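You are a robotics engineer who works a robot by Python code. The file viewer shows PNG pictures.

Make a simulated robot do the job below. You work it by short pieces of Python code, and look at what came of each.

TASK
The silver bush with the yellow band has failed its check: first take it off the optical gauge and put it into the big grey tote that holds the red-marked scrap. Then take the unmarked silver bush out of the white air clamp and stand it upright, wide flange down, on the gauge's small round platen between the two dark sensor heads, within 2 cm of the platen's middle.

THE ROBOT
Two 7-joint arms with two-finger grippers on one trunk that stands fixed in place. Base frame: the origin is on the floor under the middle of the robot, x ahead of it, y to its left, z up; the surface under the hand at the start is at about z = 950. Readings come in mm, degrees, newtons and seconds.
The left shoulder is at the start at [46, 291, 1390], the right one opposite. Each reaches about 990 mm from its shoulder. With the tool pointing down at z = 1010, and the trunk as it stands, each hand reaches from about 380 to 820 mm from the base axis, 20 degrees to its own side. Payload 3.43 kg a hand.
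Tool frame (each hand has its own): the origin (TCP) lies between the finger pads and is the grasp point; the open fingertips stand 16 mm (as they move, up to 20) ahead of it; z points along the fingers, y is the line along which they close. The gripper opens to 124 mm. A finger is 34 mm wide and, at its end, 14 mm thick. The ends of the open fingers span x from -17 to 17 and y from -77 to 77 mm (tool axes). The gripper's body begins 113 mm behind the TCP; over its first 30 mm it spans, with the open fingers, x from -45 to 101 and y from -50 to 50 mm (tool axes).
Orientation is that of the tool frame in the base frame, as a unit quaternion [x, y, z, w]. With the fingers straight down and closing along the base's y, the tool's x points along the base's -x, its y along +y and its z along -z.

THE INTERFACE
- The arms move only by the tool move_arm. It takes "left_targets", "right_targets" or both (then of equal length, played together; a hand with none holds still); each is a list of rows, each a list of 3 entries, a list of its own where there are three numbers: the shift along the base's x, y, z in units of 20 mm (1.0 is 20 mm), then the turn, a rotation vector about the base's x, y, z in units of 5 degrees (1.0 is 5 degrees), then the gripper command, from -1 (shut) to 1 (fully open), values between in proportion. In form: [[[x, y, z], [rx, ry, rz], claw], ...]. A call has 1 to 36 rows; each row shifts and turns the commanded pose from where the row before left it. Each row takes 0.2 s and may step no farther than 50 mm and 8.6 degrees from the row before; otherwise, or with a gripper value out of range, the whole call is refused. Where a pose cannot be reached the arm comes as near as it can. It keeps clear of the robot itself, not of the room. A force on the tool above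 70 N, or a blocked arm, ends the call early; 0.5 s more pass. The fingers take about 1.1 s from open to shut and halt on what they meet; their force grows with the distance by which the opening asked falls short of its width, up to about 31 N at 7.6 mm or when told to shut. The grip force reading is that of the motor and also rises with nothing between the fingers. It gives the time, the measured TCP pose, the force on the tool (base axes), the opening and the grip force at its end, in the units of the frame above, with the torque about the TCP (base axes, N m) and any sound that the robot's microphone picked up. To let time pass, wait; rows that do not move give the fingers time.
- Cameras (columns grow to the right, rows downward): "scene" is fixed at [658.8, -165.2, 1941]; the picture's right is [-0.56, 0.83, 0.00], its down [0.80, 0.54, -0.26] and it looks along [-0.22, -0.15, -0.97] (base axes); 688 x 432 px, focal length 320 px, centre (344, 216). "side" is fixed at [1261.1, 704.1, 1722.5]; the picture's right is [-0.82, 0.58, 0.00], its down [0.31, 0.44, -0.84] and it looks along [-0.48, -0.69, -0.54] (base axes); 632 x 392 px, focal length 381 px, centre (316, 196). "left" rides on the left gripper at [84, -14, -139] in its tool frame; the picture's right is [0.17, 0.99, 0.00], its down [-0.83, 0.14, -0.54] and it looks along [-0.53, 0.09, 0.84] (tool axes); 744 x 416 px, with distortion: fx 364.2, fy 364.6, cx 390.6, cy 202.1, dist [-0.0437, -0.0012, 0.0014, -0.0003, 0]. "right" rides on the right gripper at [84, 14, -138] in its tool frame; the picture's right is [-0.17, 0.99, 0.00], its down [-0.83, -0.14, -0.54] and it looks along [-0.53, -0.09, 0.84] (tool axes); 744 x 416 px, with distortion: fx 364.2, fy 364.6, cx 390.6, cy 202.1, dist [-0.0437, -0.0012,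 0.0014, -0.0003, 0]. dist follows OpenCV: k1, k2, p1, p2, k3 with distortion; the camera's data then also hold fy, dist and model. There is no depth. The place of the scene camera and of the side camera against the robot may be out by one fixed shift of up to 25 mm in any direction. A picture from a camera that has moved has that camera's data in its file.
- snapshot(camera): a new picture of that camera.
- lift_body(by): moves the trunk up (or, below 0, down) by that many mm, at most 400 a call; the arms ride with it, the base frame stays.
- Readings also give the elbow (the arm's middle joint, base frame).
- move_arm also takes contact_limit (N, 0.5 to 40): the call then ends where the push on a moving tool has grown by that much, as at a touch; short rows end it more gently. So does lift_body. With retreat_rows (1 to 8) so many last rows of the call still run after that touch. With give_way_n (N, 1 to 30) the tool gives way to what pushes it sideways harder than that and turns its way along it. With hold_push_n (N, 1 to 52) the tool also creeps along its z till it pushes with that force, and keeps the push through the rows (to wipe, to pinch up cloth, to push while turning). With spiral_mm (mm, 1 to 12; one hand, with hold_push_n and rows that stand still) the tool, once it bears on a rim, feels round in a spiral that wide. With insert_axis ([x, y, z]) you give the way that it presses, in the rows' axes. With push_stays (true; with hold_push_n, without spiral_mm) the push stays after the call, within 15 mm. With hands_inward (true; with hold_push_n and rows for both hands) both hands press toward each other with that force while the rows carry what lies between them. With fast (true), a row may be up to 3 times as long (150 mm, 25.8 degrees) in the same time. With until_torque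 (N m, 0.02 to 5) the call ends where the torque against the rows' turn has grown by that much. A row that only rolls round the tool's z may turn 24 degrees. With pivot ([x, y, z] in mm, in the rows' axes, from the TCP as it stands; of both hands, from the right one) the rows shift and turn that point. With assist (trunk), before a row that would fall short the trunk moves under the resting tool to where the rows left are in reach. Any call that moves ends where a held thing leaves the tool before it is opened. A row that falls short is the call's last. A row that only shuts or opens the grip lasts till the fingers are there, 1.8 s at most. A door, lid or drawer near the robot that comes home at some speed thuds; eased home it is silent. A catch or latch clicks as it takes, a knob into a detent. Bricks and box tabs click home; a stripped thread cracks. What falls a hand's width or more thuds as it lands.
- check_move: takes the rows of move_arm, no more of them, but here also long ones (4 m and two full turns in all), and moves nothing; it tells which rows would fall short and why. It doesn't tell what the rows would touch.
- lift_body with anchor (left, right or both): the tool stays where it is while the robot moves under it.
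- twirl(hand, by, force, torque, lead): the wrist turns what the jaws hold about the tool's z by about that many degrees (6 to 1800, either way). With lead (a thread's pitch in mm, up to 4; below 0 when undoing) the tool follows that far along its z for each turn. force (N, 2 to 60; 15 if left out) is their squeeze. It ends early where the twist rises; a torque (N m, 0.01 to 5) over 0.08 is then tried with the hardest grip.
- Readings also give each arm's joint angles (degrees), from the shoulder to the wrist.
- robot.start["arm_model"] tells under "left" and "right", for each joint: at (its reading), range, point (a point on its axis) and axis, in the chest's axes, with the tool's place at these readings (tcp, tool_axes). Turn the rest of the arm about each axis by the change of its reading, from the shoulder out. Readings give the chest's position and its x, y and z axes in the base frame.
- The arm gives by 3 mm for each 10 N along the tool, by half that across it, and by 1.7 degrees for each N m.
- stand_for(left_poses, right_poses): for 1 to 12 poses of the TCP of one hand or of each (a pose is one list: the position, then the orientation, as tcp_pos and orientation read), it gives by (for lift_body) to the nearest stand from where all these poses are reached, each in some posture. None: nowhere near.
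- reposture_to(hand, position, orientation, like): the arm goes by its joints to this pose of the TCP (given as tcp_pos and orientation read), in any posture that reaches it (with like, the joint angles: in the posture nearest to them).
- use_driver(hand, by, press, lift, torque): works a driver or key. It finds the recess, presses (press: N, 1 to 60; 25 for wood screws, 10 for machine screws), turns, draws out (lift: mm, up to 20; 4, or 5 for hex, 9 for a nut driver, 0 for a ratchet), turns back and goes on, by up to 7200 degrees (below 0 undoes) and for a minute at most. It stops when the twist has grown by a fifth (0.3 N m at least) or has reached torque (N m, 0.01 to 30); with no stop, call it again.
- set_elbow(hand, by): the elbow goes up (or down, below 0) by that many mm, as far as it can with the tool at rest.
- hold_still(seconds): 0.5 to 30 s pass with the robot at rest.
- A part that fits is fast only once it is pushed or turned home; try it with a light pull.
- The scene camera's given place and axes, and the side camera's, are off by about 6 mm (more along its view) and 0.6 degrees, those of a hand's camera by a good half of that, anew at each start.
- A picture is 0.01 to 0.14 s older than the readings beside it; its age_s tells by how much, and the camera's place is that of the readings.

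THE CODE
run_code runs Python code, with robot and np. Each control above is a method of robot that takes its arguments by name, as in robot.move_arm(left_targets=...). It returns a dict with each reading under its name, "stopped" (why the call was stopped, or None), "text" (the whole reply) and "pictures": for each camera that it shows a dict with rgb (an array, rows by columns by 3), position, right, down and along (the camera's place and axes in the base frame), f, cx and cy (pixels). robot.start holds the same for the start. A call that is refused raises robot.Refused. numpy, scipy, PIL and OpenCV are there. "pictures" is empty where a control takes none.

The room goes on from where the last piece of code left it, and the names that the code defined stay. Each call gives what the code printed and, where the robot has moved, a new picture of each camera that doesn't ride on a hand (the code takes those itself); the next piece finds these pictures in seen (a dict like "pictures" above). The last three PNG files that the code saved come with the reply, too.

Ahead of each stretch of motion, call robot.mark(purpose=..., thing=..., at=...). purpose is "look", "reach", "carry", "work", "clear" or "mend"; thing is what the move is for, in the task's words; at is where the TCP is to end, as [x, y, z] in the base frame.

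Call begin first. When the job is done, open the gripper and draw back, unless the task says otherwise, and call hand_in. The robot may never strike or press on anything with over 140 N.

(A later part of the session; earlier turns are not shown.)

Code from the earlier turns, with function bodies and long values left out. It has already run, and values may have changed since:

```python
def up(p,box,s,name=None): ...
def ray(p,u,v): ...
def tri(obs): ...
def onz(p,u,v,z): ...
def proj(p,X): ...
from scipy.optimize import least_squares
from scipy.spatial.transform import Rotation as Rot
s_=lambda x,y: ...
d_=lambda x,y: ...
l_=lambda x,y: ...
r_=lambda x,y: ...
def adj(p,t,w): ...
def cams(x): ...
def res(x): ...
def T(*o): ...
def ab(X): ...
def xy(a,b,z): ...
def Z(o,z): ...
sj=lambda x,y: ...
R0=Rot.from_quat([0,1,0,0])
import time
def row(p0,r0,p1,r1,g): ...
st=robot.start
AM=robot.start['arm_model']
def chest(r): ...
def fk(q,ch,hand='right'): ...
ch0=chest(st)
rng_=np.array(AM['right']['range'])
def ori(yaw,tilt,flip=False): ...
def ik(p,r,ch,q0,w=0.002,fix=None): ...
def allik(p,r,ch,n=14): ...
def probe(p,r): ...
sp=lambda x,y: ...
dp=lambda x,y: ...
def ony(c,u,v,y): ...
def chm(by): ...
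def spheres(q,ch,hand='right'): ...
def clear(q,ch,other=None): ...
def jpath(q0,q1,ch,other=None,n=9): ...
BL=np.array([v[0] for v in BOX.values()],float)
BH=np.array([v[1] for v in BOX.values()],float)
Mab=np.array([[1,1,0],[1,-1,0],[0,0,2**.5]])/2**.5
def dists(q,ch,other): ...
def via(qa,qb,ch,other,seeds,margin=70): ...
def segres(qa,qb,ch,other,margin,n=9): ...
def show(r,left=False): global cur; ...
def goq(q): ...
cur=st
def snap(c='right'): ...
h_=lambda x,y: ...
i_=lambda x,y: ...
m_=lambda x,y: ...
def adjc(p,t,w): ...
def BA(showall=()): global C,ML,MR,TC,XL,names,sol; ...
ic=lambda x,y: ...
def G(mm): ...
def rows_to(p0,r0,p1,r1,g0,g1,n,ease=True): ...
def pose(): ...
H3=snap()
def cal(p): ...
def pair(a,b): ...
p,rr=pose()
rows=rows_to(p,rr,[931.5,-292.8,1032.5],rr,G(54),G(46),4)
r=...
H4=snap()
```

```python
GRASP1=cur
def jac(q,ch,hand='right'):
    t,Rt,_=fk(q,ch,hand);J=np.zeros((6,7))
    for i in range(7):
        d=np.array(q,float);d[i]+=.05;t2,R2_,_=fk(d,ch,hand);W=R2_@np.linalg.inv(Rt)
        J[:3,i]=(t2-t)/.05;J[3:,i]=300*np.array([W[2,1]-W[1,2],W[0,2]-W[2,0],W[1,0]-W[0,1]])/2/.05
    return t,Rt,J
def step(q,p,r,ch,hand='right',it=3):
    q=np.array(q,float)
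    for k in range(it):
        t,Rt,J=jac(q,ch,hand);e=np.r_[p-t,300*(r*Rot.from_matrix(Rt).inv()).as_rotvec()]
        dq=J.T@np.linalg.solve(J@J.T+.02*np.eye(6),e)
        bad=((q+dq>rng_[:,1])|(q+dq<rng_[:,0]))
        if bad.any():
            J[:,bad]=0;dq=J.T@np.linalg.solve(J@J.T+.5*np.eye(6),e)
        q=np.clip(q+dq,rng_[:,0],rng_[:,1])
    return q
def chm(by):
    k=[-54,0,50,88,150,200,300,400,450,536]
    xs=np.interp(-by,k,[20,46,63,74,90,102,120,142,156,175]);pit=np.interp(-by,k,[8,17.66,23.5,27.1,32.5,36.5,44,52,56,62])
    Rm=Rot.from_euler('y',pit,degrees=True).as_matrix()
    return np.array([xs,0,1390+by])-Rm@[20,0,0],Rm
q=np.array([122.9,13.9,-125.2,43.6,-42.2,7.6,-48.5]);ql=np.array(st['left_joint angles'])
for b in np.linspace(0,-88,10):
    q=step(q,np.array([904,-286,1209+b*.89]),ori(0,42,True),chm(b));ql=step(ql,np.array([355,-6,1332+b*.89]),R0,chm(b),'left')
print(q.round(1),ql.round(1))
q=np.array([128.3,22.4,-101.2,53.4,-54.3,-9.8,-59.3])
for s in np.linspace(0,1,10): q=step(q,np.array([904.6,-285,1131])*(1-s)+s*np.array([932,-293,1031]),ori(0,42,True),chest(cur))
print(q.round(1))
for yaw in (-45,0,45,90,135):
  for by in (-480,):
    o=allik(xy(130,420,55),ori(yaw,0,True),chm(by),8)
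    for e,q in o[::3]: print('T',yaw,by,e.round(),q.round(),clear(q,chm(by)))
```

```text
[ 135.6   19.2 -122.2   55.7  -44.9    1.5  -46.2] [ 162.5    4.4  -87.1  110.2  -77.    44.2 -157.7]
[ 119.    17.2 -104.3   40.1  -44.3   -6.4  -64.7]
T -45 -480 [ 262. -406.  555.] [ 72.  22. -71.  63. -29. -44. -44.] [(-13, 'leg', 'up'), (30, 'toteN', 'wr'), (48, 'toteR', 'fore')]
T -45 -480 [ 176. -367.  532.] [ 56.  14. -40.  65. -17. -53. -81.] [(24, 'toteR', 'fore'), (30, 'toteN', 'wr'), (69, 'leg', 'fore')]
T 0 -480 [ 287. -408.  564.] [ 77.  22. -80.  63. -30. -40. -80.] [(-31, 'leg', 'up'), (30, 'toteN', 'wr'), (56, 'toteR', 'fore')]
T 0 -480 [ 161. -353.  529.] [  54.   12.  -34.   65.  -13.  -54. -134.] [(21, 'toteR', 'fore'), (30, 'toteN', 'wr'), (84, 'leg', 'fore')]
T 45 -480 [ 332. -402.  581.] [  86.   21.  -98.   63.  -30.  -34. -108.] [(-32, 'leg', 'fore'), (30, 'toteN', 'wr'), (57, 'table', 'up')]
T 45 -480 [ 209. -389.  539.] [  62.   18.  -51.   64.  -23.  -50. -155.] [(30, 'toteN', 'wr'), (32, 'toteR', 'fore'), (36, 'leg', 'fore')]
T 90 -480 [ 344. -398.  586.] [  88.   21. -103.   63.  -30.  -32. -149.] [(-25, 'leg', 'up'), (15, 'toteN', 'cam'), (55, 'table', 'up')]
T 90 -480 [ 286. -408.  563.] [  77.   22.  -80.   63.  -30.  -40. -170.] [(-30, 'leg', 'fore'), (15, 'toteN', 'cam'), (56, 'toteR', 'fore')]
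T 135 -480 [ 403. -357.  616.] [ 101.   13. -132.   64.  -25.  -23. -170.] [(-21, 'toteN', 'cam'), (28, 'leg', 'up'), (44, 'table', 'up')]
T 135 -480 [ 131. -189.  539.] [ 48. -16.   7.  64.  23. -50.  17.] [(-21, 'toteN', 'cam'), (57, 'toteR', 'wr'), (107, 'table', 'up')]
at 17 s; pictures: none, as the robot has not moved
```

```python
for o in [(('S',400+465/4,333/4),('D',340+553/5,295/5)),(('S',400+433/4,378/4),('D',340+548/5,365/5)),(('S',400+290/4,354/4),('D',340+473/5,421/5))]:
    X=T(*o);print(X[2],ch0[1].T@(X[0]-ch0[0]))
def spheres(q,ch,hand='right',wide=False):
    t,Rt,J=fk(q,ch,hand);s=[]
    for u in np.linspace(0,1,7): s.append(('up',J[1]+(J[3]-J[1])*u,88 if u<.7 else 82))
    for u,r in zip(np.linspace(.25,1,4),(55,48,52,70)): s.append(('fore',J[3]+(J[4]-J[3])*u,r))
    if hand=='left' or wide:
        for y in(-65,65): s.append(('fg',t+Rt@[0,y,-5],28))
    s.append(('wr',J[5],65));s.append(('body',t-150*Rt[:,2],58));s.append(('cam',t+Rt@[88,14,-145],28))
    for z in (-80,-40): s.append(('fing',t+z*Rt[:,2],45))
    s.append(('tip',t+15*Rt[:,2],35));return s
def torso(c,r,ch):
    A=(c-ch[0])@ch[1];lo=np.array([-100,-160,-450]);hi=np.array([85,160,60])
    return np.linalg.norm(np.maximum(0,np.maximum(lo-A,A-hi)),axis=1)-40-r
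def dists(q,ch,other):
    s=spheres(q,ch);c=np.array([x[1] for x in s]);r=np.array([x[2] for x in s]);A=c@Mab.T
    d=np.linalg.norm(np.maximum(0,np.maximum(BL[None]-A[:,None],A[:,None]-BH[None])),axis=2).min(1)-r
    if other:
        c2=np.array([x[1] for x in other]);r2=np.array([x[2] for x in other])
        d=np.minimum(d,(np.linalg.norm(c[:,None]-c2[None],axis=2)-r2[None]).min(1)-r)
    tt=torso(c,r,ch);tt[:2]=999;tt[2:7]+=55;d=np.minimum(d,tt)
    return d,c[-1],c[-5]
ch=chest(cur);LS=spheres(cur['left_joint angles'],ch,'left')
qA=np.array(cur['right_joint angles']);p,rr=pose()
for s in np.linspace(0,1,8): qA=step(qA,p+s*np.array([-40,40,130]),rr,ch)
qE,e=ik(xy(180,400,520),ori(-10,0,True),ch,[30,12,-35,65,-15,-50,-110],fix=2);print(qA.round(),qE.round(),e)
def via2(qa,qb,ch,other,seeds,margin=60):
    R_=[]
    for s0 in seeds:
        k=len(s0)//7
        def f(x):
            Q=[qa]+list(x.reshape(-1,7))+[qb]
            return np.concatenate([segres(Q[i],Q[i+1],ch,other,margin,7) for i in range(len(Q)-1)])
        s=least_squares(f,np.array(s0,float),bounds=(np.tile(rng_[:,0]+5,k),np.tile(rng_[:,1]-5,k)),max_nfev=40)
        R_.append((s.cost,s.x.reshape(-1,7)));print(round(s.cost),s.x.round())
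    return R_
t0=time.time()
R_=via2(qA,qE,ch,LS,[[110,-12,-30,50,-20,-70,-110, 70,-15,-5,90,0,-100,-140],[140,70,-90,125,-60,0,-60, 60,60,-30,135,-60,-60,-90]])
print(time.time()-t0)
for c_,V in R_:
    Q=[qA]+list(V)+[qE]
    for i in range(len(Q)-1): jpath(Q[i],Q[i+1],ch,LS,5);print()
    print('-----')
```

```text
[2.0, 2.0] [  90.92922 -103.73932   38.28483]
[0.1, 0.1] [  95.62977 -102.53536   -9.12286]
[0.8, 0.8] [  91.41044 -173.726    -73.11533]
[131.  21. -99.  55. -59. -11. -56.] [  36.    9.  -35.   67.  -31.  -65. -107.] 0.01805380739118832
125481 [ 114.   -9.  -52.   41.  -79.  -63. -111.   57.  -14.  -31.   92.  -34. -108. -164.]
1317208 [ 115.   75.  -59.  127.  -52.  -11. -111.   37.   55.   13.  139.  -38.  -12. -165.]
3.4792590141296387
[ 891. -253. 1162.] dev 0 z [ 0.67  0.   -0.74] el [ 438. -395. 1383.] [(87, 'jaws', 'up'), (99, 'head1', 'fing'), (105, 'clamp', 'up')]
[ 893. -181. 1173.] dev 28 z [ 0.7  -0.03 -0.71] el [ 452. -346. 1364.] [(79, 'head2', 'tip'), (79, 'jaws', 'up'), (96, 'clamp', 'up')]
[ 879. -117. 1173.] dev 35 z [ 0.7  -0.06 -0.71] el [ 459. -297. 1344.] [(73, 'jaws', 'up'), (84, 'head2', 'tip'), (100, 'clamp', 'up')]
[ 853.  -61. 1162.] dev 25 z [ 0.68 -0.08 -0.73] el [ 459. -249. 1322.] [(64, 'jaws', 'up'), (86, 'left', 'up/fg'), (119, 'clamp', 'up')]
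[ 817.  -12. 1142.] dev 0 z [ 0.63 -0.1  -0.77] el [ 452. -204. 1300.] [(47, 'left', 'up/fg'), (68, 'jaws', 'up'), (131, 'plug', 'tip')]

[ 817.  -12. 1142.] dev 0 z [ 0.63 -0.1  -0.77] el [ 452. -204. 1300.] [(47, 'left', 'up/fg'), (68, 'jaws', 'up'), (131, 'plug', 'tip')]
[ 788.   46. 1076.] dev 57 z [ 0.66 -0.02 -0.75] el [ 439. -198. 1210.] [(28, 'jaws', 'up'), (38, 'left', 'up/fg'), (81, 'table', 'tip')]
[ 741.   71. 1025.] dev 73 z [ 0.65  0.   -0.76] el [ 406. -192. 1126.] [(35, 'jaws', 'up'), (48, 'table', 'tip'), (62, 'left', 'up/fg')]
[680.  61. 980.] dev 51 z [ 0.57 -0.01 -0.82] el [ 353. -186. 1052.] [(56, 'table', 'tip'), (70, 'jaws', 'up'), (90, 'left', 'fore/tip')]
[601.  26. 934.] dev 0 z [ 0.41 -0.03 -0.91] el [ 283. -181.  994.] [(70, 'left', 'fore/tip'), (87, 'table', 'tip'), (118, 'jaws', 'up')]

[601.  26. 934.] dev 0 z [ 0.41 -0.03 -0.91] el [ 283. -181.  994.] [(70, 'left', 'fore/tip'), (87, 'table', 'tip'), (118, 'jaws', 'up')]
[584.   0. 821.] dev 36 z [ 0.31 -0.02 -0.95] el [ 258. -218.  967.] [(85, 'table', 'fing'), (116, 'jaws', 'up'), (140, 'left', 'wr/tip')]
[545. -39. 710.] dev 49 z [ 0.2  -0.01 -0.98] el [ 228. -257.  947.] [(59, 'table', 'fore'), (115, 'jaws', 'up'), (139, 'leg', 'up')]
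[486. -91. 608.] dev 37 z [ 0.1 -0.  -1. ] el [ 194. -296.  932.] [(47, 'table', 'fore'), (116, 'jaws', 'up'), (121, 'leg', 'up')]
[ 410. -156.  520.] dev 0 z [-0. -0. -1.] el [ 159. -334.  925.] [(62, 'table', 'fore'), (116, 'leg', 'up'), (118, 'jaws', 'up')]

-----
[ 891. -253. 1162.] dev 0 z [ 0.67  0.   -0.74] el [ 438. -395. 1383.] [(87, 'jaws', 'up'), (99, 'head1', 'fing'), (105, 'clamp', 'up')]
[ 845. -254. 1167.] dev 19 z [ 0.67  0.2  -0.72] el [ 407. -480. 1358.] [(67, 'jaws', 'up'), (76, 'clamp', 'up'), (79, 'head1', 'fing')]
[ 788. -269. 1208.] dev 10 z [ 0.71  0.34 -0.62] el [ 355. -554. 1335.] [(58, 'jaws', 'up'), (64, 'clamp', 'up'), (87, 'head1', 'tip')]
[ 713. -294. 1262.] dev 5 z [ 0.76  0.42 -0.49] el [ 286. -614. 1319.] [(77, 'jaws', 'up'), (104, 'clamp', 'up'), (138, 'head1', 'tip')]
[ 623. -314. 1304.] dev 0 z [ 0.81  0.44 -0.38] el [ 202. -655. 1313.] [(106, 'clamp', 'body'), (109, 'jaws', 'up'), (202, 'head1', 'tip')]

[ 623. -314. 1304.] dev 0 z [ 0.81  0.44 -0.38] el [ 202. -655. 1313.] [(106, 'clamp', 'body'), (109, 'jaws', 'up'), (202, 'head1', 'tip')]
[ 608. -252. 1295.] dev 44 z [ 0.76  0.58 -0.3 ] el [ 226. -644. 1267.] [(85, 'jaws', 'up'), (99, 'clamp', 'body'), (210, 'left', 'cam/body')]
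[ 589. -221. 1293.] dev 61 z [ 0.72  0.67 -0.19] el [ 227. -633. 1208.] [(63, 'jaws', 'up'), (78, 'clamp', 'fore'), (187, 'left', 'cam/body')]
[ 574. -229. 1292.] dev 46 z [ 0.73  0.68 -0.06] el [ 199. -622. 1145.] [(41, 'jaws', 'fore'), (50, 'clamp', 'fore'), (152, 'table', 'up')]
[ 561. -274. 1283.] dev 0 z [0.79 0.61 0.04] el [ 143. -609. 1093.] [(18, 'jaws', 'fore'), (32, 'clamp', 'fore'), (131, 'table', 'up')]

[ 561. -274. 1283.] dev 0 z [0.79 0.61 0.04] el [ 143. -609. 1093.] [(18, 'jaws', 'fore'), (32, 'clamp', 'fore'), (131, 'table', 'up')]
[ 666. -332. 1107.] dev 160 z [ 0.9   0.38 -0.21] el [ 153. -555. 1030.] [(-70, 'jaws', 'fore'), (-54, 'clamp', 'fore'), (52, 'head1', 'tip')]
[ 672. -314.  867.] dev 214 z [ 0.77  0.24 -0.59] el [ 159. -489.  980.] [(-51, 'table', 'body'), (-45, 'clamp', 'fore'), (29, 'jaws', 'fore')]
[ 573. -238.  653.] dev 146 z [ 0.42  0.15 -0.89] el [ 161. -414.  944.] [(-70, 'table', 'fore'), (36, 'leg', 'fore'), (40, 'clamp', 'fore')]
[ 410. -156.  520.] dev 0 z [-0. -0. -1.] el [ 159. -334.  925.] [(62, 'table', 'fore'), (116, 'leg', 'up'), (118, 'jaws', 'up')]

-----
at 17 s; pictures: none, as the robot has not moved
```

```python
PRE={}
for h in('left','right'):
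    m=AM[h];ax=np.array(m['axis']);ax/=np.linalg.norm(ax,axis=1)[:,None]
    Ks=[np.array([[0,-a[2],a[1]],[a[2],0,-a[0]],[-a[1],a[0],0]]) for a in ax]
    PRE[h]=(np.array(m['point']),ax,Ks,[K@K for K in Ks],np.array(m['at']),np.array(m['tcp']),Rot.from_matrix(np.array(m['tool_axes']).T).as_matrix())
I3=np.eye(3)
def fk2(q,ch,hand='right'):
    Pt,ax,Ks,K2,at,tcp,TA=PRE[hand];R=ch[1];t=ch[0];pts=np.empty((7,3));axs=np.empty((7,3));th=np.radians(np.array(q)-at);s=np.sin(th);c=1-np.cos(th)
    for i in range(7):
        pts[i]=R@Pt[i]+t;axs[i]=R@ax[i];R=R@(I3+s[i]*Ks[i]+c[i]*K2[i]);t=pts[i]-R@Pt[i]
    return R@tcp+t,R@TA,pts,axs
def fk(q,ch,hand='right'): return fk2(q,ch,hand)[:3]
def jac(q,ch,hand='right'):
    t,Rt,pts,axs=fk2(q,ch,hand);return t,Rt,np.vstack([np.cross(axs,t-pts).T,300*axs.T])*np.pi/180
from scipy.interpolate import CubicSpline
def spline(p0,r0,W,n):
    # W: list of (p, r); returns n poses on a smooth curve
    Pn=np.array([p0]+[w[0] for w in W],float);Rv=np.array([np.zeros(3)]+[(w[1]*r0.inv()).as_rotvec() for w in W])
    d=np.r_[0,np.cumsum(np.hypot(np.linalg.norm(np.diff(Pn,axis=0),axis=1),300*np.linalg.norm(np.diff(Rv,axis=0),axis=1)))];d/=d[-1]
    s=np.linspace(0,1,n+1)[1:];s=.55*s+.45*(3*s*s-2*s**3)
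    Y=CubicSpline(d,np.c_[Pn,Rv],bc_type='natural')(s)
    return [(y[:3],Rot.from_rotvec(y[3:])*r0) for y in Y]
def sim(q,poses,ch,it=2):
    Q=[]
    for p,r in poses: q=step(q,p,r,ch,it=it);Q.append(q)
    return Q
ql=np.array(cur['left_joint angles']);pl=np.array(cur['left_tcp_pos'])
for s in np.linspace(0,1,8): ql=step(ql,pl+s*np.array([40,130,0]),R0,ch,'left')
print(ql.round(),fk(ql,ch,'left')[0].round());LS2=spheres(ql,ch,'left')
pE=xy(190,400,520);rE=ori(-10,0,True)
def unpack(x):
    V=x[:7];t,Rt,_=fk(V,ch);r0=Rot.from_matrix(Rt)
    W=[(x[7:10]*10,ori(x[10],x[11],True)),(x[12:15]*10,ori(x[15],x[16],True)),(pE,rE)]
    return V,t,r0,W
def cost(x):
    V,t,r0,W=unpack(x);ps=spline(t,r0,W,14);Q=sim(V,ps,ch)
    o=[segres(qA,V,ch,LS2,60,6)]
    for q in Q:
        o.append(4*np.maximum(0,62-dists(q,ch,LS2)[0]));o.append(20*np.maximum(0,[-13-q[1],-80-q[5],-76-q[4],-160-q[6],22-q[3]]))
    o.append(np.diff(np.array([t]+[p for p,r in ps]),axis=0).ravel());o.append(2*np.diff(np.array([V]+Q),axis=0).ravel());o.append([600*r0.as_matrix()[2,1]])
    return np.concatenate(o)
t0=time.time()
s=least_squares(cost,np.r_[[110,-10,-30,45,-55,-65,-125],72,8,102,10,35,58,0,80,0,18.],max_nfev=30);print(time.time()-t0,s.cost,s.x.round(1))
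V1,t,r0,W=unpack(s.x);jpath(qA,V1,ch,LS2,6)
ps=spline(t,r0,W,24)
for (p,r),q in zip(ps,sim(V1,ps,ch)): print(p.round(),q.round(),fk(q,ch)[2][3].round(),clear(q,ch,LS2),[c for c in clear(q,ch,LS) if c[1]=='left'])
```

```text
[ 161.   22.  -90.  119.  -84.   44. -171.] [ 396.  124. 1252.]
3.70660400390625 91114.22878066706 [ 115.2   -1.4  -18.5   23.3  -75.3  -53.5 -134.7   70.8   11.7   98.4   58.7   24.6   60.    14.2   83.3   43.4   30.2]
[ 891. -253. 1162.] dev 0 z [ 0.67  0.   -0.74] el [ 438. -395. 1383.] [(87, 'jaws', 'up'), (99, 'head1', 'fing'), (105, 'clamp', 'up')]
[ 907. -204. 1210.] dev 56 z [ 0.72  0.05 -0.7 ] el [ 447. -367. 1373.] [(82, 'jaws', 'up'), (99, 'clamp', 'up'), (103, 'head2', 'tip')]
[ 909. -171. 1234.] dev 82 z [ 0.71  0.1  -0.69] el [ 453. -340. 1362.] [(78, 'jaws', 'up'), (96, 'clamp', 'up'), (109, 'head2', 'tip')]
[ 901. -145. 1231.] dev 79 z [ 0.67  0.16 -0.73] el [ 458. -315. 1349.] [(73, 'jaws', 'up'), (95, 'clamp', 'up'), (107, 'head2', 'tip')]
[ 881. -117. 1203.] dev 49 z [ 0.57  0.24 -0.79] el [ 460. -292. 1334.] [(66, 'jaws', 'up'), (96, 'clamp', 'up'), (102, 'head2', 'tip')]
[ 847.  -79. 1160.] dev 0 z [ 0.42  0.34 -0.84] el [ 461. -271. 1318.] [(55, 'jaws', 'up'), (99, 'clamp', 'up'), (123, 'head2', 'tip')]
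[ 835.  -58. 1146.] [ 114.   -3.  -19.   23.  -76.  -54. -135.] [ 460. -260. 1312.] [(53, 'jaws', 'up'), (104, 'clamp', 'up'), (119, 'plug', 'tip')] [(90, 'left', 'up/fg')]
[ 822.  -34. 1130.] [ 114.   -5.  -20.   23.  -77.  -54. -135.] [ 459. -246. 1306.] [(53, 'jaws', 'up'), (112, 'clamp', 'up'), (113, 'plug', 'tip')] [(81, 'left', 'up/fg')]
[ 807.   -8. 1112.] [ 113.   -7.  -20.   22.  -77.  -54. -136.] [ 457. -231. 1300.] [(55, 'jaws', 'up'), (113, 'plug', 'tip'), (114, 'table', 'tip')] [(69, 'left', 'up/fg')]
[ 790.   20. 1090.] [ 111.  -10.  -21.   22.  -76.  -54. -137.] [ 454. -214. 1291.] [(56, 'jaws', 'up'), (93, 'table', 'tip'), (121, 'plug', 'tip')] [(53, 'left', 'up/fg')]
[ 771.   49. 1067.] [ 109.  -12.  -22.   22.  -76.  -54. -137.] [ 450. -198. 1277.] [(57, 'jaws', 'up'), (72, 'table', 'tip'), (130, 'plug', 'fing')] [(38, 'left', 'up/fg')]
[ 750.   76. 1040.] [ 106.  -14.  -24.   25.  -76.  -54. -136.] [ 444. -185. 1256.] [(55, 'jaws', 'up'), (61, 'table', 'tip'), (138, 'left', 'up/fg')] [(24, 'left', 'up/fg')]
[ 727.  101. 1010.] [ 101.  -15.  -26.   31.  -76.  -55. -133.] [ 436. -176. 1223.] [(49, 'jaws', 'up'), (68, 'table', 'tip'), (131, 'left', 'up/fg')] [(18, 'left', 'up/fg')]
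[702. 121. 976.] [  94.  -15.  -29.   40.  -76.  -57. -128.] [ 423. -174. 1180.] [(44, 'jaws', 'up'), (89, 'table', 'fing'), (136, 'left', 'up/fg')] [(26, 'left', 'up/fg')]
[674. 136. 938.] [  85.  -14.  -32.   51.  -74.  -59. -124.] [ 403. -178. 1129.] [(47, 'jaws', 'up'), (106, 'table', 'fing'), (144, 'left', 'wr/tip')] [(51, 'left', 'up/fg')]
[645. 143. 898.] [  77.  -12.  -37.   61.  -68.  -62. -121.] [ 375. -189. 1079.] [(50, 'jaws', 'up'), (104, 'table', 'up'), (127, 'left', 'wr/tip')] [(85, 'left', 'up/fg')]
[616. 144. 857.] [  69.   -9.  -43.   69.  -59.  -63. -119.] [ 346. -208. 1037.] [(64, 'jaws', 'up'), (85, 'table', 'up'), (126, 'left', 'wr/tip')] [(118, 'left', 'up/fg')]
[589. 139. 817.] [  64.   -5.  -51.   75.  -48.  -64. -118.] [ 322. -230. 1009.] [(73, 'jaws', 'up'), (73, 'table', 'up'), (142, 'left', 'wr/tip')] [(142, 'left', 'fore/tip')]
[564. 127. 780.] [  61.   -2.  -57.   78.  -39.  -64. -116.] [ 304. -250.  991.] [(66, 'table', 'up'), (77, 'jaws', 'up'), (141, 'leg', 'up')] []
[542. 110. 745.] [  58.    1.  -61.   80.  -32.  -64. -114.] [ 288. -267.  978.] [(61, 'table', 'up'), (78, 'jaws', 'up'), (122, 'leg', 'up')] []
[522.  88. 713.] [  56.    3.  -64.   80.  -27.  -65. -112.] [ 273. -282.  968.] [(60, 'table', 'up'), (80, 'jaws', 'up'), (107, 'leg', 'up')] []
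[505.  62. 683.] [  53.    5.  -64.   80.  -25.  -65. -109.] [ 257. -294.  959.] [(61, 'table', 'up'), (83, 'jaws', 'up'), (98, 'leg', 'up')] []
[489.  35. 655.] [  50.    7.  -63.   80.  -24.  -66. -107.] [ 241. -306.  951.] [(65, 'table', 'up'), (87, 'jaws', 'up'), (92, 'leg', 'up')] []
[475.   5. 630.] [  47.    8.  -60.   79.  -25.  -66. -106.] [ 224. -315.  944.] [(70, 'table', 'up'), (91, 'jaws', 'up'), (91, 'leg', 'up')] []
[462. -24. 606.] [  45.    9.  -56.   77.  -26.  -66. -104.] [ 210. -322.  939.] [(75, 'table', 'up'), (92, 'leg', 'up'), (96, 'jaws', 'up')] []
[451. -53. 585.] [  43.    9.  -52.   75.  -28.  -65. -103.] [ 197. -327.  935.] [(80, 'table', 'up'), (96, 'leg', 'up'), (100, 'jaws', 'up')] []
[441. -81. 566.] [  41.   10.  -48.   73.  -30.  -65. -102.] [ 188. -331.  933.] [(80, 'table', 'fore'), (99, 'leg', 'up'), (103, 'jaws', 'up')] []
[ 432. -106.  548.] [  40.   10.  -45.   70.  -32.  -65. -102.] [ 182. -333.  931.] [(69, 'table', 'fore'), (102, 'leg', 'up'), (106, 'jaws', 'up')] []
[ 424. -129.  533.] [  39.   10.  -41.   67.  -34.  -64. -101.] [ 179. -334.  930.] [(60, 'table', 'fore'), (103, 'leg', 'up'), (107, 'jaws', 'up')] []
[ 417. -148.  520.] [  39.   10.  -39.   64.  -35.  -63. -101.] [ 178. -335.  930.] [(55, 'table', 'fore'), (103, 'leg', 'up'), (107, 'jaws', 'up')] []
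at 17 s; pictures: none, as the robot has not moved
```

```python
pE=xy(315,405,500);rE=ori(45,42,True)
def cost(x):
    V,t,r0,W=unpack(x);ps=spline(t,r0,W,14);Q=sim(V,ps,ch)
    o=[segres(qA,V,ch,LS2,62,6)]
    for q in Q:
        o.append(5*np.maximum(0,62-dists(q,ch,LS2)[0]));o.append(20*np.maximum(0,[-13-q[1],-80-q[5],-72-q[4],-160-q[6],28-q[3]]))
    o.append(np.diff(np.array([t]+[p for p,r in ps]),axis=0).ravel());o.append(2*np.diff(np.array([V]+Q),axis=0).ravel());o.append([900*r0.as_matrix()[2,1],2*(x[11]-42),2*(x[16]-42)])
    return np.concatenate(o)
s=least_squares(cost,s.x,max_nfev=40);print(s.cost,s.x.round(1))
V1,t,r0,W=unpack(s.x);jpath(qA,V1,ch,LS2,6)
ps=spline(t,r0,W,24);Q=sim(V1,ps,ch)
for (p,r),q in zip(ps,Q): print(p.round(),q.round(),fk(q,ch)[2][3].round(),clear(q,ch,LS2))
q=Q[-1]
for b in np.linspace(0,-400,9):
    q=step(q,pE+[0,0,b],rE,chm(-88+b));print(b,q.round(),fk(q,chm(-88+b))[2][3].round(),clear(q,chm(-88+b)))
q=step(q,xy(315,425,52),rE,chm(-488),it=8);print(q.round(),clear(q,chm(-488)))
print(cur['trunk travel left (down, up)'])
```

```text
108861.6985629859 [ 117.1    2.9  -14.1   27.5  -69.   -54.  -133.1   69.3   18.   101.6   59.1   40.6   65.4   18.6   96.3   57.    45.5]
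[ 891. -253. 1162.] dev 0 z [ 0.67  0.   -0.74] el [ 438. -395. 1383.] [(87, 'jaws', 'up'), (99, 'head1', 'fing'), (105, 'clamp', 'up')]
[ 911. -204. 1226.] dev 34 z [ 0.74  0.07 -0.67] el [ 445. -372. 1376.] [(84, 'jaws', 'up'), (101, 'clamp', 'up'), (112, 'head2', 'tip')]
[ 918. -177. 1269.] dev 56 z [ 0.76  0.13 -0.64] el [ 451. -352. 1367.] [(80, 'jaws', 'up'), (97, 'clamp', 'up'), (138, 'head2', 'tip')]
[ 917. -163. 1285.] dev 61 z [ 0.74  0.18 -0.64] el [ 455. -333. 1358.] [(76, 'jaws', 'up'), (94, 'clamp', 'up'), (150, 'head2', 'tip')]
[ 909. -151. 1273.] dev 42 z [ 0.68  0.25 -0.69] el [ 458. -317. 1345.] [(70, 'jaws', 'up'), (91, 'clamp', 'up'), (141, 'head2', 'tip')]
[ 891. -130. 1241.] dev 0 z [ 0.58  0.35 -0.74] el [ 460. -302. 1331.] [(62, 'jaws', 'up'), (87, 'clamp', 'up'), (122, 'head2', 'tip')]
[ 880. -105. 1230.] [ 116.    1.  -14.   28.  -71.  -54. -133.] [ 461. -291. 1325.] [(58, 'jaws', 'up'), (90, 'clamp', 'up'), (124, 'head2', 'tip')]
[ 868.  -76. 1217.] [ 116.   -1.  -15.   28.  -72.  -54. -132.] [ 461. -277. 1320.] [(56, 'jaws', 'up'), (96, 'clamp', 'up'), (134, 'head2', 'tip')]
[ 855.  -43. 1203.] [ 115.   -3.  -15.   28.  -73.  -54. -133.] [ 460. -261. 1315.] [(56, 'jaws', 'up'), (105, 'clamp', 'up'), (151, 'head2', 'tip')]
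[ 839.   -8. 1186.] [ 114.   -6.  -16.   28.  -73.  -54. -134.] [ 458. -243. 1310.] [(57, 'jaws', 'up'), (117, 'clamp', 'up'), (177, 'head2', 'tip')]
[ 822.   28. 1167.] [ 113.   -9.  -17.   27.  -73.  -53. -135.] [ 456. -224. 1302.] [(59, 'jaws', 'up'), (129, 'clamp', 'up'), (171, 'table', 'tip')]
[ 803.   64. 1147.] [ 111.  -11.  -18.   28.  -72.  -53. -135.] [ 452. -206. 1290.] [(60, 'jaws', 'up'), (140, 'clamp', 'up'), (151, 'table', 'tip')]
[ 782.   99. 1123.] [ 108.  -13.  -19.   30.  -72.  -53. -135.] [ 447. -190. 1271.] [(58, 'jaws', 'up'), (135, 'table', 'tip'), (145, 'left', 'up/fg')]
[ 760.  130. 1096.] [ 103.  -15.  -21.   35.  -72.  -53. -134.] [ 441. -179. 1242.] [(53, 'jaws', 'up'), (127, 'table', 'tip'), (132, 'left', 'up/fg')]
[ 734.  156. 1066.] [  97.  -16.  -24.   43.  -71.  -53. -133.] [ 430. -173. 1201.] [(46, 'jaws', 'up'), (129, 'table', 'tip'), (131, 'left', 'up/fg')]
[ 707.  174. 1033.] [  89.  -15.  -27.   53.  -69.  -54. -131.] [ 412. -175. 1150.] [(46, 'jaws', 'up'), (139, 'table', 'tip'), (143, 'left', 'wr/fg')]
[677. 184. 995.] [  79.  -13.  -31.   65.  -64.  -54. -131.] [ 384. -188. 1092.] [(45, 'jaws', 'up'), (110, 'table', 'up'), (119, 'left', 'wr/fg')]
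[648. 186. 954.] [  70.   -9.  -37.   76.  -53.  -53. -135.] [ 349. -211. 1039.] [(60, 'jaws', 'up'), (82, 'table', 'up'), (111, 'left', 'wr/tip')]
[622. 180. 911.] [  63.   -4.  -43.   82.  -42.  -50. -139.] [ 316. -239. 1003.] [(68, 'table', 'up'), (73, 'jaws', 'up'), (125, 'left', 'wr/tip')]
[600. 168. 868.] [  57.   -0.  -48.   85.  -31.  -47. -144.] [ 288. -266.  978.] [(63, 'table', 'up'), (78, 'jaws', 'up'), (123, 'leg', 'up')]
[581. 151. 824.] [  53.    4.  -52.   86.  -23.  -43. -148.] [ 263. -289.  962.] [(61, 'table', 'up'), (82, 'jaws', 'up'), (102, 'leg', 'up')]
[566. 129. 781.] [  50.    7.  -55.   85.  -17.  -39. -151.] [ 241. -308.  952.] [(63, 'table', 'up'), (85, 'jaws', 'up'), (90, 'leg', 'up')]
[554. 105. 738.] [  47.    9.  -56.   83.  -13.  -34. -153.] [ 223. -324.  945.] [(64, 'table', 'up'), (84, 'leg', 'up'), (87, 'jaws', 'up')]
[543.  79. 696.] [  45.   11.  -57.   80.  -10.  -30. -154.] [ 209. -336.  941.] [(66, 'table', 'up'), (83, 'leg', 'up'), (89, 'jaws', 'up')]
[535.  52. 656.] [  43.   12.  -57.   76.   -9.  -26. -155.] [ 199. -344.  938.] [(67, 'table', 'up'), (83, 'leg', 'up'), (91, 'jaws', 'up')]
[528.  25. 619.] [  43.   13.  -58.   71.   -8.  -22. -156.] [ 193. -349.  937.] [(68, 'table', 'up'), (84, 'leg', 'up'), (93, 'jaws', 'up')]
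[522.  -0. 584.] [  42.   13.  -58.   66.   -7.  -17. -157.] [ 191. -350.  936.] [(69, 'table', 'up'), (85, 'leg', 'up'), (94, 'jaws', 'up')]
[517. -24. 552.] [  42.   13.  -58.   60.   -7.  -13. -157.] [ 191. -348.  936.] [(70, 'table', 'up'), (86, 'leg', 'up'), (94, 'jaws', 'up')]
[513. -45. 524.] [  42.   12.  -58.   54.   -7.   -9. -158.] [ 193. -343.  936.] [(72, 'table', 'up'), (88, 'leg', 'up'), (95, 'jaws', 'up')]
[509. -64. 500.] [  43.   11.  -58.   47.   -7.   -6. -158.] [ 198. -334.  936.] [(75, 'table', 'up'), (91, 'leg', 'up'), (96, 'jaws', 'up')]
0.0 [  43.   10.  -58.   46.   -7.   -5. -158.] [ 199. -331.  939.] [(76, 'table', 'up'), (93, 'leg', 'up'), (97, 'jaws', 'up')]
-50.0 [  46.   11.  -58.   49.   -6.   -6. -159.] [ 200. -338.  886.] [(71, 'table', 'up'), (83, 'leg', 'up'), (106, 'jaws', 'up')]
-100.0 [  48.   12.  -57.   51.   -5.   -7. -160.] [ 201. -343.  833.] [(71, 'table', 'up'), (78, 'leg', 'up'), (104, 'toteN', 'tip')]
-150.0 [  51.   12.  -57.   53.   -5.   -8. -160.] [ 202. -347.  781.] [(67, 'toteN', 'tip'), (75, 'leg', 'up'), (83, 'table', 'up')]
-200.0 [  53.   13.  -56.   54.   -4.   -8. -161.] [ 202. -350.  730.] [(46, 'toteN', 'tip'), (72, 'leg', 'up'), (89, 'table', 'up')]
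-250.0 [  56.   13.  -56.   56.   -4.   -9. -162.] [ 204. -354.  678.] [(35, 'toteN', 'fing'), (69, 'leg', 'up'), (96, 'table', 'up')]
-300.0 [  58.   14.  -55.   58.   -3.   -9. -163.] [ 205. -357.  627.] [(30, 'toteN', 'body'), (66, 'leg', 'up'), (103, 'table', 'up')]
-350.0 [  60.   14.  -55.   60.   -3.  -10. -164.] [ 207. -360.  576.] [(22, 'toteN', 'body'), (62, 'leg', 'up'), (64, 'toteR', 'fore')]
-400.0 [  62.   15.  -55.   61.   -2.  -10. -164.] [ 208. -363.  525.] [(15, 'toteN', 'wr'), (28, 'toteR', 'fore'), (59, 'leg', 'up')]
[  68.    8.  -55.   40.   -3.    3. -165.] [(25, 'toteR', 'fore'), (31, 'toteN', 'fore'), (70, 'leg', 'up')]
[-456.0, 134.0]
at 17 s; pictures: none, as the robot has not moved
```

```python
def rows_from(p0,r0,poses,g):
    out=[];g=np.broadcast_to(g,len(poses))
    for (p,r),gi in zip(poses,g):
        out.append([[float(v) for v in (p-p0)/20],[float(v) for v in np.degrees((r*r0.inv()).as_rotvec())/5],float(gi)]);p0,r0=p,r
    return out
robot.mark(purpose='carry',thing='silver bush with the yellow band',at=[float(v) for v in xy(350,425,52)])
p,rr=pose()
ps=spline(p,rr,[(p+[-2,2,35],rr),(p+[-40,40,130],rr)],8)
rowsR=rows_from(p,rr,ps,-1)
rowsL=rows_to(np.zeros(3),R0,[40,130,0],R0,1,1,8)
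print(robot.check_move(right_targets=rowsR,left_targets=rowsL)['text'])
r=robot.move_arm(right_targets=rowsR,left_targets=rowsL);show(r,True)
H5=snap();up(H5,(200,80,620,416),3,'a.png')
if r['stopped'] is None and r['right_opening']>22:
    jpath(r['right_joint angles'],V1,chest(r),None,5)
    r=goq(V1)
    up(snap(),(200,80,620,416),3,'b.png');up(snap('left'),(0,0,744,416),2,'c.png')
```

```text
every row is in reach
stop None | tcp [891.8, -253.5, 1161.0] q [130.5, 20.3, -98.7, 55.0, -59.3, -11.0, -56.3] el [438.1, -393.3, 1382.4] F [-0.5, 0.2, -1.7] open 28.8 31.5 chest [58.6, 0.2, 1309.7] 27.1
  left [394.9, 123.1, 1253.3] [166.2, 22.3, -96.6, 119.4, -76.9, 45.6, -170.1] [321.1, 408.5, 1573.4] [0.4, -0.7, 0.2]
  >> left joints allow a turn about the tool's z of: [0.0, -340.0]
  >> right joints allow a turn about the tool's z of: [360.0, -140.0]
  clear [(87, 'jaws', 'up'), (100, 'head1', 'fing'), (105, 'clamp', 'up')]
[ 893. -252. 1161.] dev 0 z [ 0.67  0.01 -0.75] el [ 439. -394. 1382.] [(87, 'jaws', 'up'), (100, 'head1', 'fing'), (105, 'clamp', 'up')]
[ 915. -195. 1239.] dev 40 z [ 0.74  0.09 -0.66] el [ 448. -366. 1374.] [(83, 'jaws', 'up'), (100, 'clamp', 'up'), (117, 'head2', 'tip')]
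[ 919. -169. 1280.] dev 60 z [ 0.76  0.15 -0.64] el [ 454. -342. 1363.] [(78, 'jaws', 'up'), (96, 'clamp', 'up'), (146, 'head2', 'tip')]
[ 912. -154. 1279.] dev 48 z [ 0.7   0.23 -0.67] el [ 458. -321. 1350.] [(72, 'jaws', 'up'), (92, 'clamp', 'up'), (145, 'head2', 'tip')]
[ 892. -131. 1242.] dev 0 z [ 0.58  0.35 -0.74] el [ 461. -302. 1332.] [(63, 'jaws', 'up'), (88, 'clamp', 'up'), (123, 'head2', 'tip')]
stop None | tcp [891.4, -129.4, 1242.5] q [118.3, 3.2, -16.9, 25.8, -69.1, -51.1, -132.3] el [460.9, -303.9, 1339.3] F [0.2, 0.9, -1.5] open 28.8 30.9 chest [58.3, 0.7, 1309.6] 27.1
  clear [(69, 'jaws', 'up'), (94, 'clamp', 'up'), (123, 'head2', 'tip')]
at 25 s; pictures: scene, side, a.png, b.png, c.png
```

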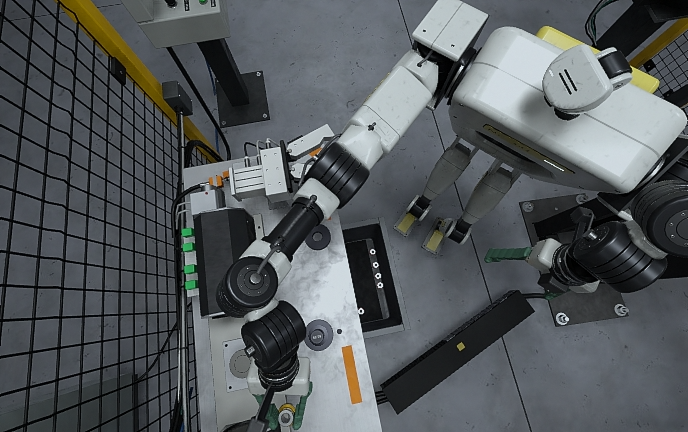

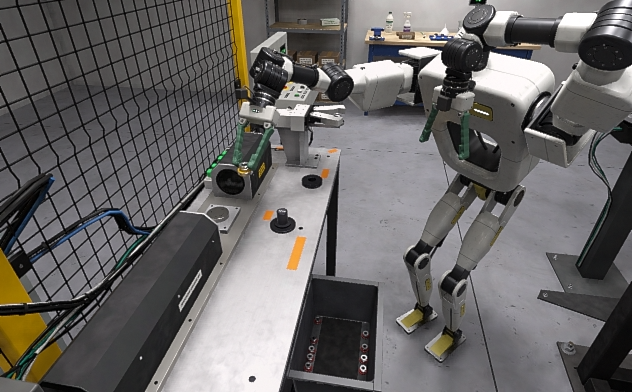

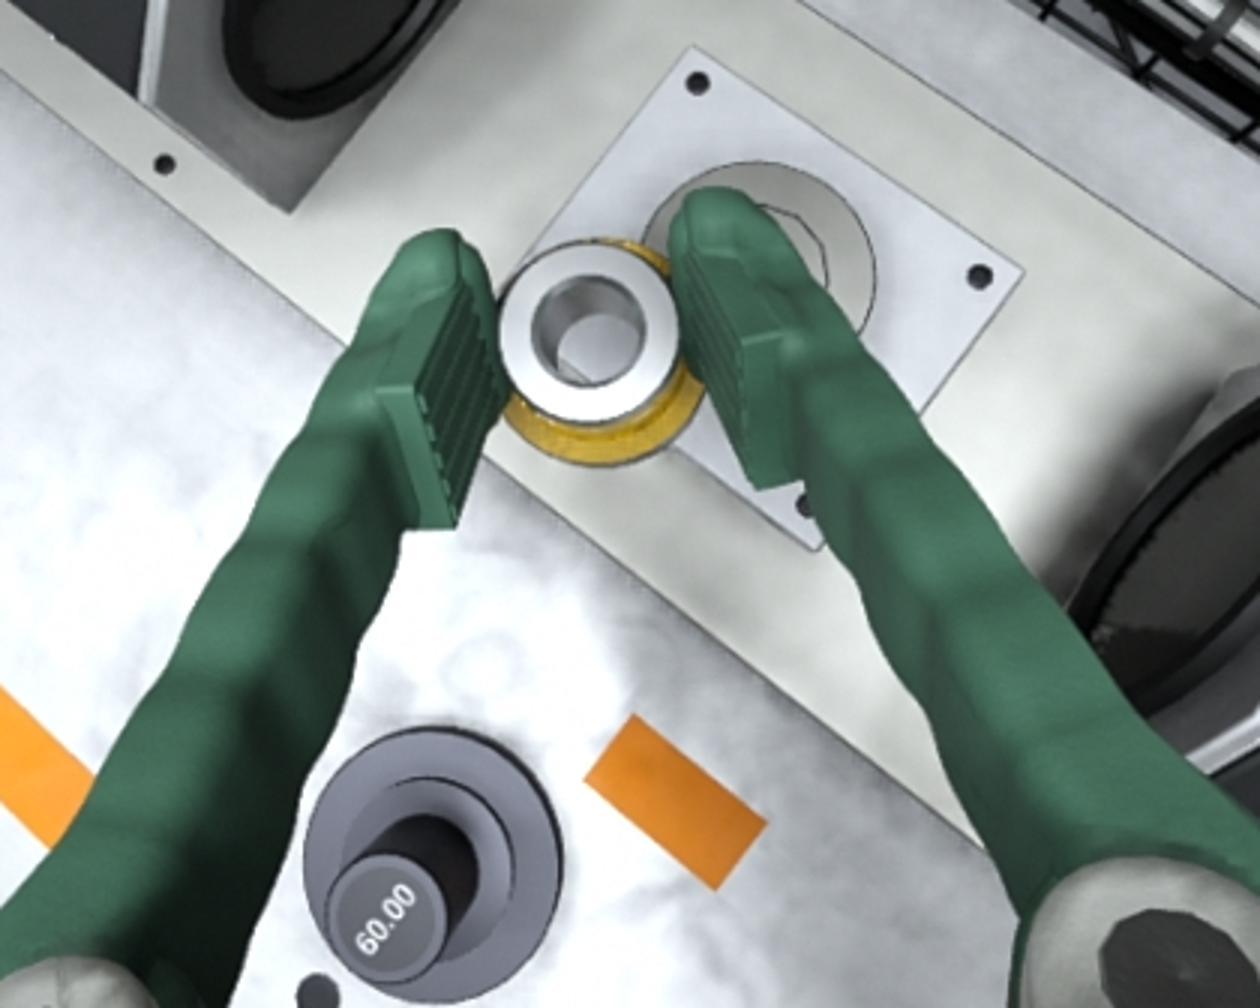

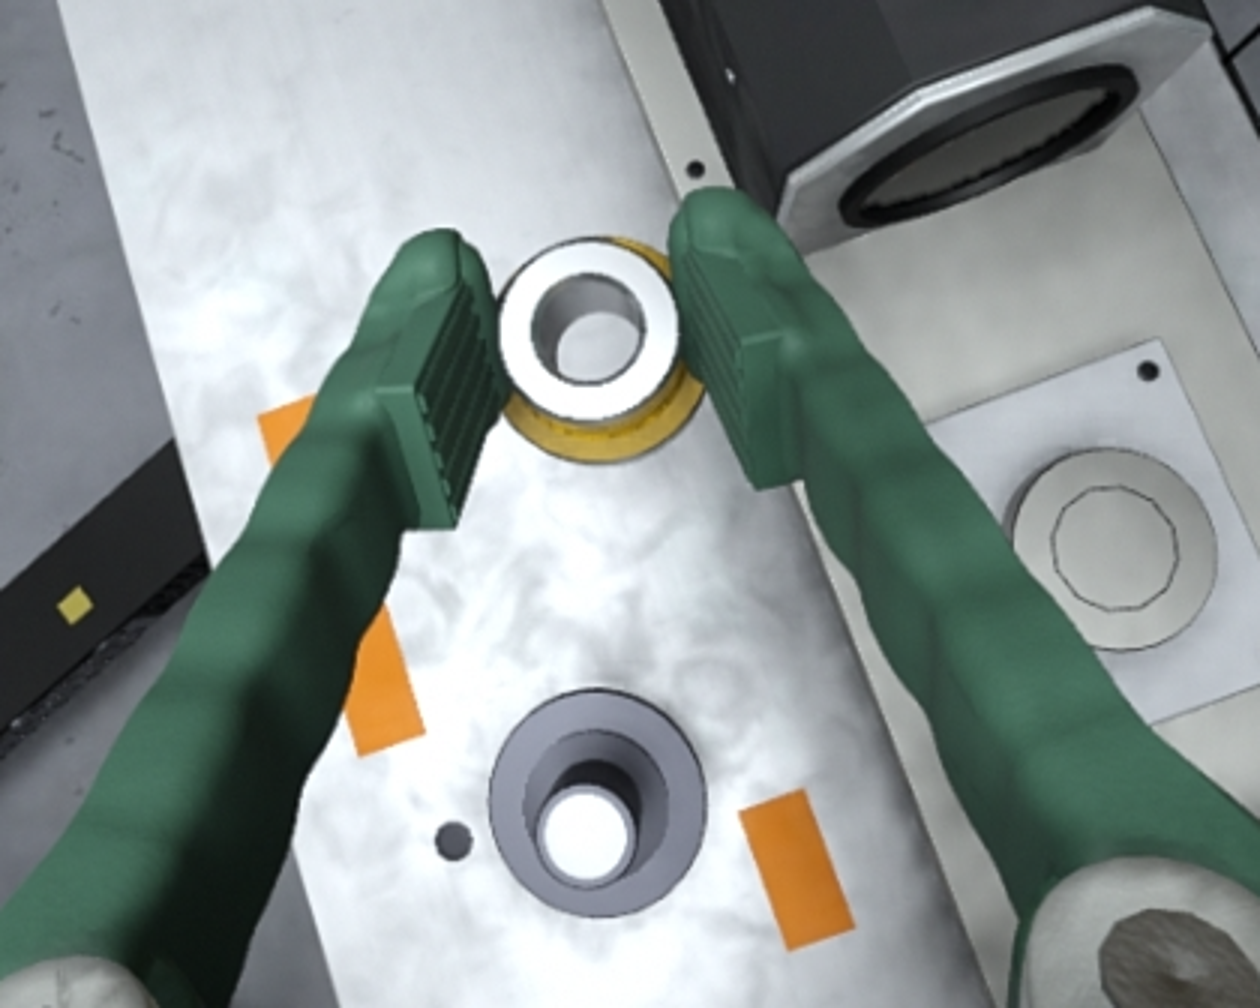

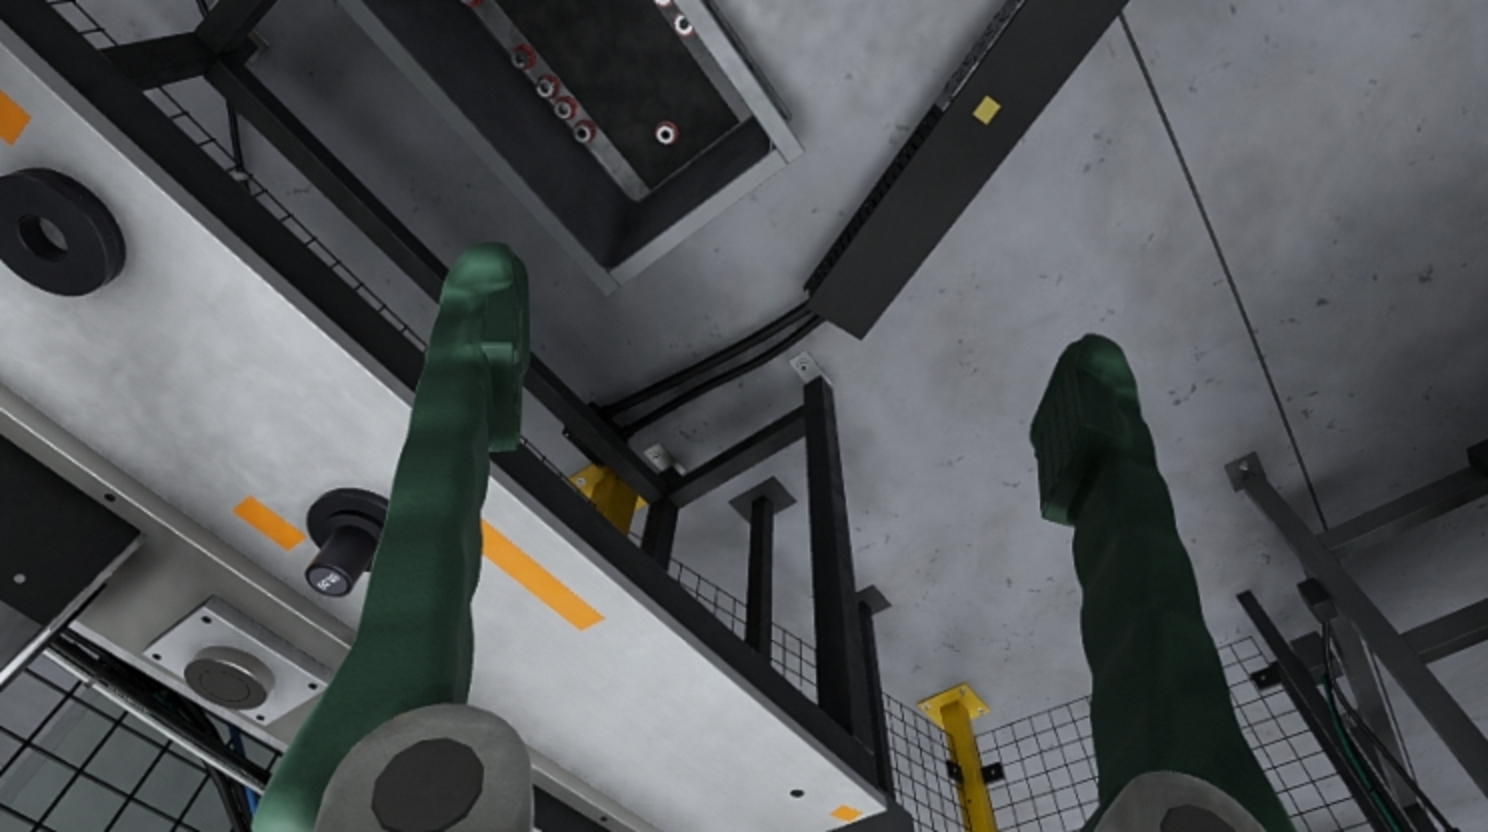

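```python
p,rr=pose();ch=chest(cur);LS2=spheres(cur['left_joint angles'],ch,'left');qV=np.array(cur['right_joint angles']);pV,rV=p,rr
pE=xy(350,420,495);W[-1]=(pE,rE)
ps=spline(p,rr,W,28);Q=sim(qV,ps,ch)
for i,((p_,r_),q) in enumerate(zip(ps,Q)): print(i,p_.round(),q.round(),fk(q,ch)[2][3].round(),clear(q,ch,LS2)[:2])
rows=rows_from(p,rr,ps,-1);print(max(np.linalg.norm(r[0]) for r in rows)*20)
print(robot.check_move(right_targets=rows)['text'])
```

```text
0 [ 883. -108. 1233.] [ 118.    2.  -17.   27.  -71.  -51. -132.] [ 461. -293. 1335.] [(66, 'jaws', 'up'), (96, 'clamp', 'up')]
1 [ 873.  -84. 1223.] [ 117.    0.  -17.   27.  -72.  -51. -131.] [ 461. -282. 1330.] [(63, 'jaws', 'up'), (99, 'clamp', 'up')]
2 [ 862.  -57. 1211.] [ 116.   -2.  -18.   27.  -72.  -51. -132.] [ 461. -269. 1325.] [(62, 'jaws', 'up'), (105, 'clamp', 'up')]
3 [ 849.  -29. 1197.] [ 115.   -4.  -18.   27.  -73.  -51. -132.] [ 460. -255. 1320.] [(62, 'jaws', 'up'), (113, 'clamp', 'up')]
4 [ 836.    2. 1183.] [ 115.   -6.  -19.   26.  -73.  -51. -133.] [ 458. -239. 1315.] [(62, 'jaws', 'up'), (123, 'clamp', 'up')]
5 [ 821.   32. 1166.] [ 114.   -8.  -19.   26.  -73.  -50. -134.] [ 456. -223. 1308.] [(64, 'jaws', 'up'), (133, 'clamp', 'up')]
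6 [ 805.   63. 1148.] [ 112.  -11.  -20.   27.  -73.  -50. -134.] [ 453. -208. 1297.] [(64, 'jaws', 'up'), (141, 'clamp', 'up')]
7 [ 787.   93. 1128.] [ 109.  -13.  -21.   29.  -73.  -50. -134.] [ 450. -194. 1281.] [(61, 'jaws', 'up'), (138, 'table', 'tip')]
8 [ 768.  120. 1106.] [ 106.  -14.  -23.   33.  -72.  -50. -133.] [ 445. -184. 1258.] [(56, 'jaws', 'up'), (129, 'table', 'tip')]
9 [ 748.  144. 1082.] [ 101.  -15.  -25.   39.  -72.  -50. -132.] [ 438. -178. 1227.] [(48, 'jaws', 'up'), (127, 'table', 'tip')]
10 [ 725.  163. 1055.] [  95.  -15.  -27.   46.  -71.  -51. -130.] [ 427. -176. 1188.] [(42, 'jaws', 'up'), (132, 'table', 'tip')]
11 [ 701.  177. 1025.] [  87.  -14.  -30.   56.  -69.  -52. -129.] [ 411. -181. 1142.] [(42, 'jaws', 'up'), (137, 'left', 'wr/fg')]
12 [675. 184. 993.] [  79.  -12.  -33.   66.  -63.  -53. -130.] [ 387. -194. 1092.] [(39, 'jaws', 'up'), (107, 'table', 'up')]
13 [650. 186. 958.] [  71.   -9.  -38.   75.  -55.  -52. -132.] [ 357. -213. 1047.] [(50, 'jaws', 'up'), (81, 'table', 'up')]
14 [629. 182. 922.] [  65.   -5.  -43.   80.  -45.  -50. -136.] [ 330. -236. 1014.] [(63, 'jaws', 'up'), (66, 'table', 'up')]
15 [610. 174. 885.] [  60.   -1.  -48.   83.  -35.  -47. -140.] [ 305. -259.  991.] [(59, 'table', 'up'), (72, 'jaws', 'up')]
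16 [595. 161. 847.] [  57.    2.  -52.   85.  -27.  -44. -144.] [ 284. -279.  975.] [(56, 'table', 'up'), (75, 'jaws', 'up')]
17 [583. 146. 809.] [  54.    5.  -54.   84.  -21.  -41. -147.] [ 265. -295.  964.] [(56, 'table', 'up'), (77, 'jaws', 'up')]
18 [574. 128. 771.] [  51.    7.  -56.   82.  -16.  -37. -150.] [ 249. -309.  956.] [(57, 'table', 'up'), (80, 'jaws', 'up')]
19 [566. 108. 734.] [  49.    8.  -57.   80.  -13.  -33. -151.] [ 236. -319.  951.] [(58, 'table', 'up'), (82, 'jaws', 'up')]
20 [560.  86. 697.] [  48.    9.  -58.   76.  -11.  -29. -153.] [ 227. -327.  947.] [(60, 'table', 'up'), (81, 'leg', 'up')]
21 [556.  64. 662.] [  47.   10.  -58.   72.  -10.  -25. -154.] [ 220. -331.  945.] [(61, 'table', 'up'), (80, 'leg', 'up')]
22 [553.  42. 628.] [  46.   10.  -59.   67.   -9.  -21. -154.] [ 217. -333.  944.] [(62, 'table', 'up'), (81, 'leg', 'up')]
23 [550.  21. 596.] [  46.   10.  -59.   62.   -8.  -17. -155.] [ 216. -331.  943.] [(64, 'table', 'up'), (82, 'leg', 'up')]
24 [548.   1. 567.] [  46.    9.  -59.   56.   -8.  -13. -156.] [ 218. -327.  943.] [(66, 'table', 'up'), (85, 'leg', 'up')]
25 [547. -18. 540.] [  47.    8.  -59.   49.   -8.   -9. -156.] [ 221. -319.  944.] [(69, 'table', 'up'), (89, 'leg', 'up')]
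26 [546. -35. 516.] [  48.    7.  -59.   42.   -8.   -5. -157.] [ 228. -307.  946.] [(73, 'table', 'up'), (92, 'jaws', 'up')]
27 [544. -49. 495.] [  49.    4.  -59.   33.   -8.    0. -157.] [ 237. -291.  950.] [(78, 'table', 'up'), (95, 'jaws', 'up')]
43.12488699824477
every row is in reach
at 25 s; pictures: scene, side
```

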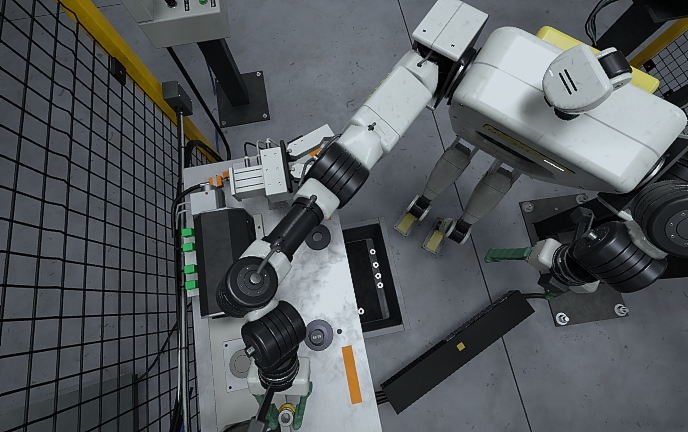

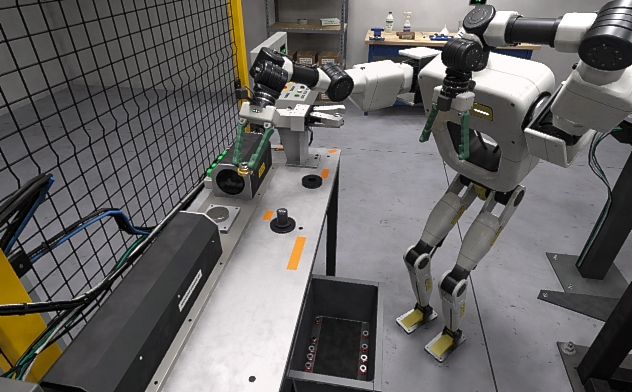

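```python
pE=xy(338,422,495);W[-1]=(pE,rE)
ps=spline(p,rr,W,32);Q=sim(qV,ps,ch);rows=rows_from(p,rr,ps,-1);k=11
r=robot.move_arm(right_targets=rows[:k]);show(r);pe=fk(Q[k-1],ch)[2][3];print('pred',Q[k-1].round(),pe.round())
if r['stopped'] is None and np.linalg.norm(pe-r['right_elbow'])<15:
    Q2=sim(r['right_joint angles'],ps[k:],ch);m=min(clear(q,ch,LS2)[0][0] for q in Q2);print('min',m)
    if m>28:
        r=robot.move_arm(right_targets=rows[k:]);show(r,True);print('pred',Q[-1].round())
H6=snap();up(H6,(0,0,744,416),2,'a.png')
```

```text
stop None | tcp [756.5, 135.5, 1090.6] q [123.6, -6.1, -93.3, 46.9, -55.3, 9.0, -90.0] el [453.0, -218.5, 1341.6] F [-1.0, 1.0, -1.6] open 28.8 31.4 chest [58.8, 0.4, 1310.0] 27.1
  >> right joints allow a turn about the tool's z of: [260.0, -40.0]
  clear [(91, 'jaws', 'up'), (127, 'table', 'tip'), (156, 'clamp', 'up')]
pred [ 103.  -15.  -24.   36.  -72.  -50. -132.] [ 441. -179. 1238.]
at 30 s; pictures: scene, side, a.png
```

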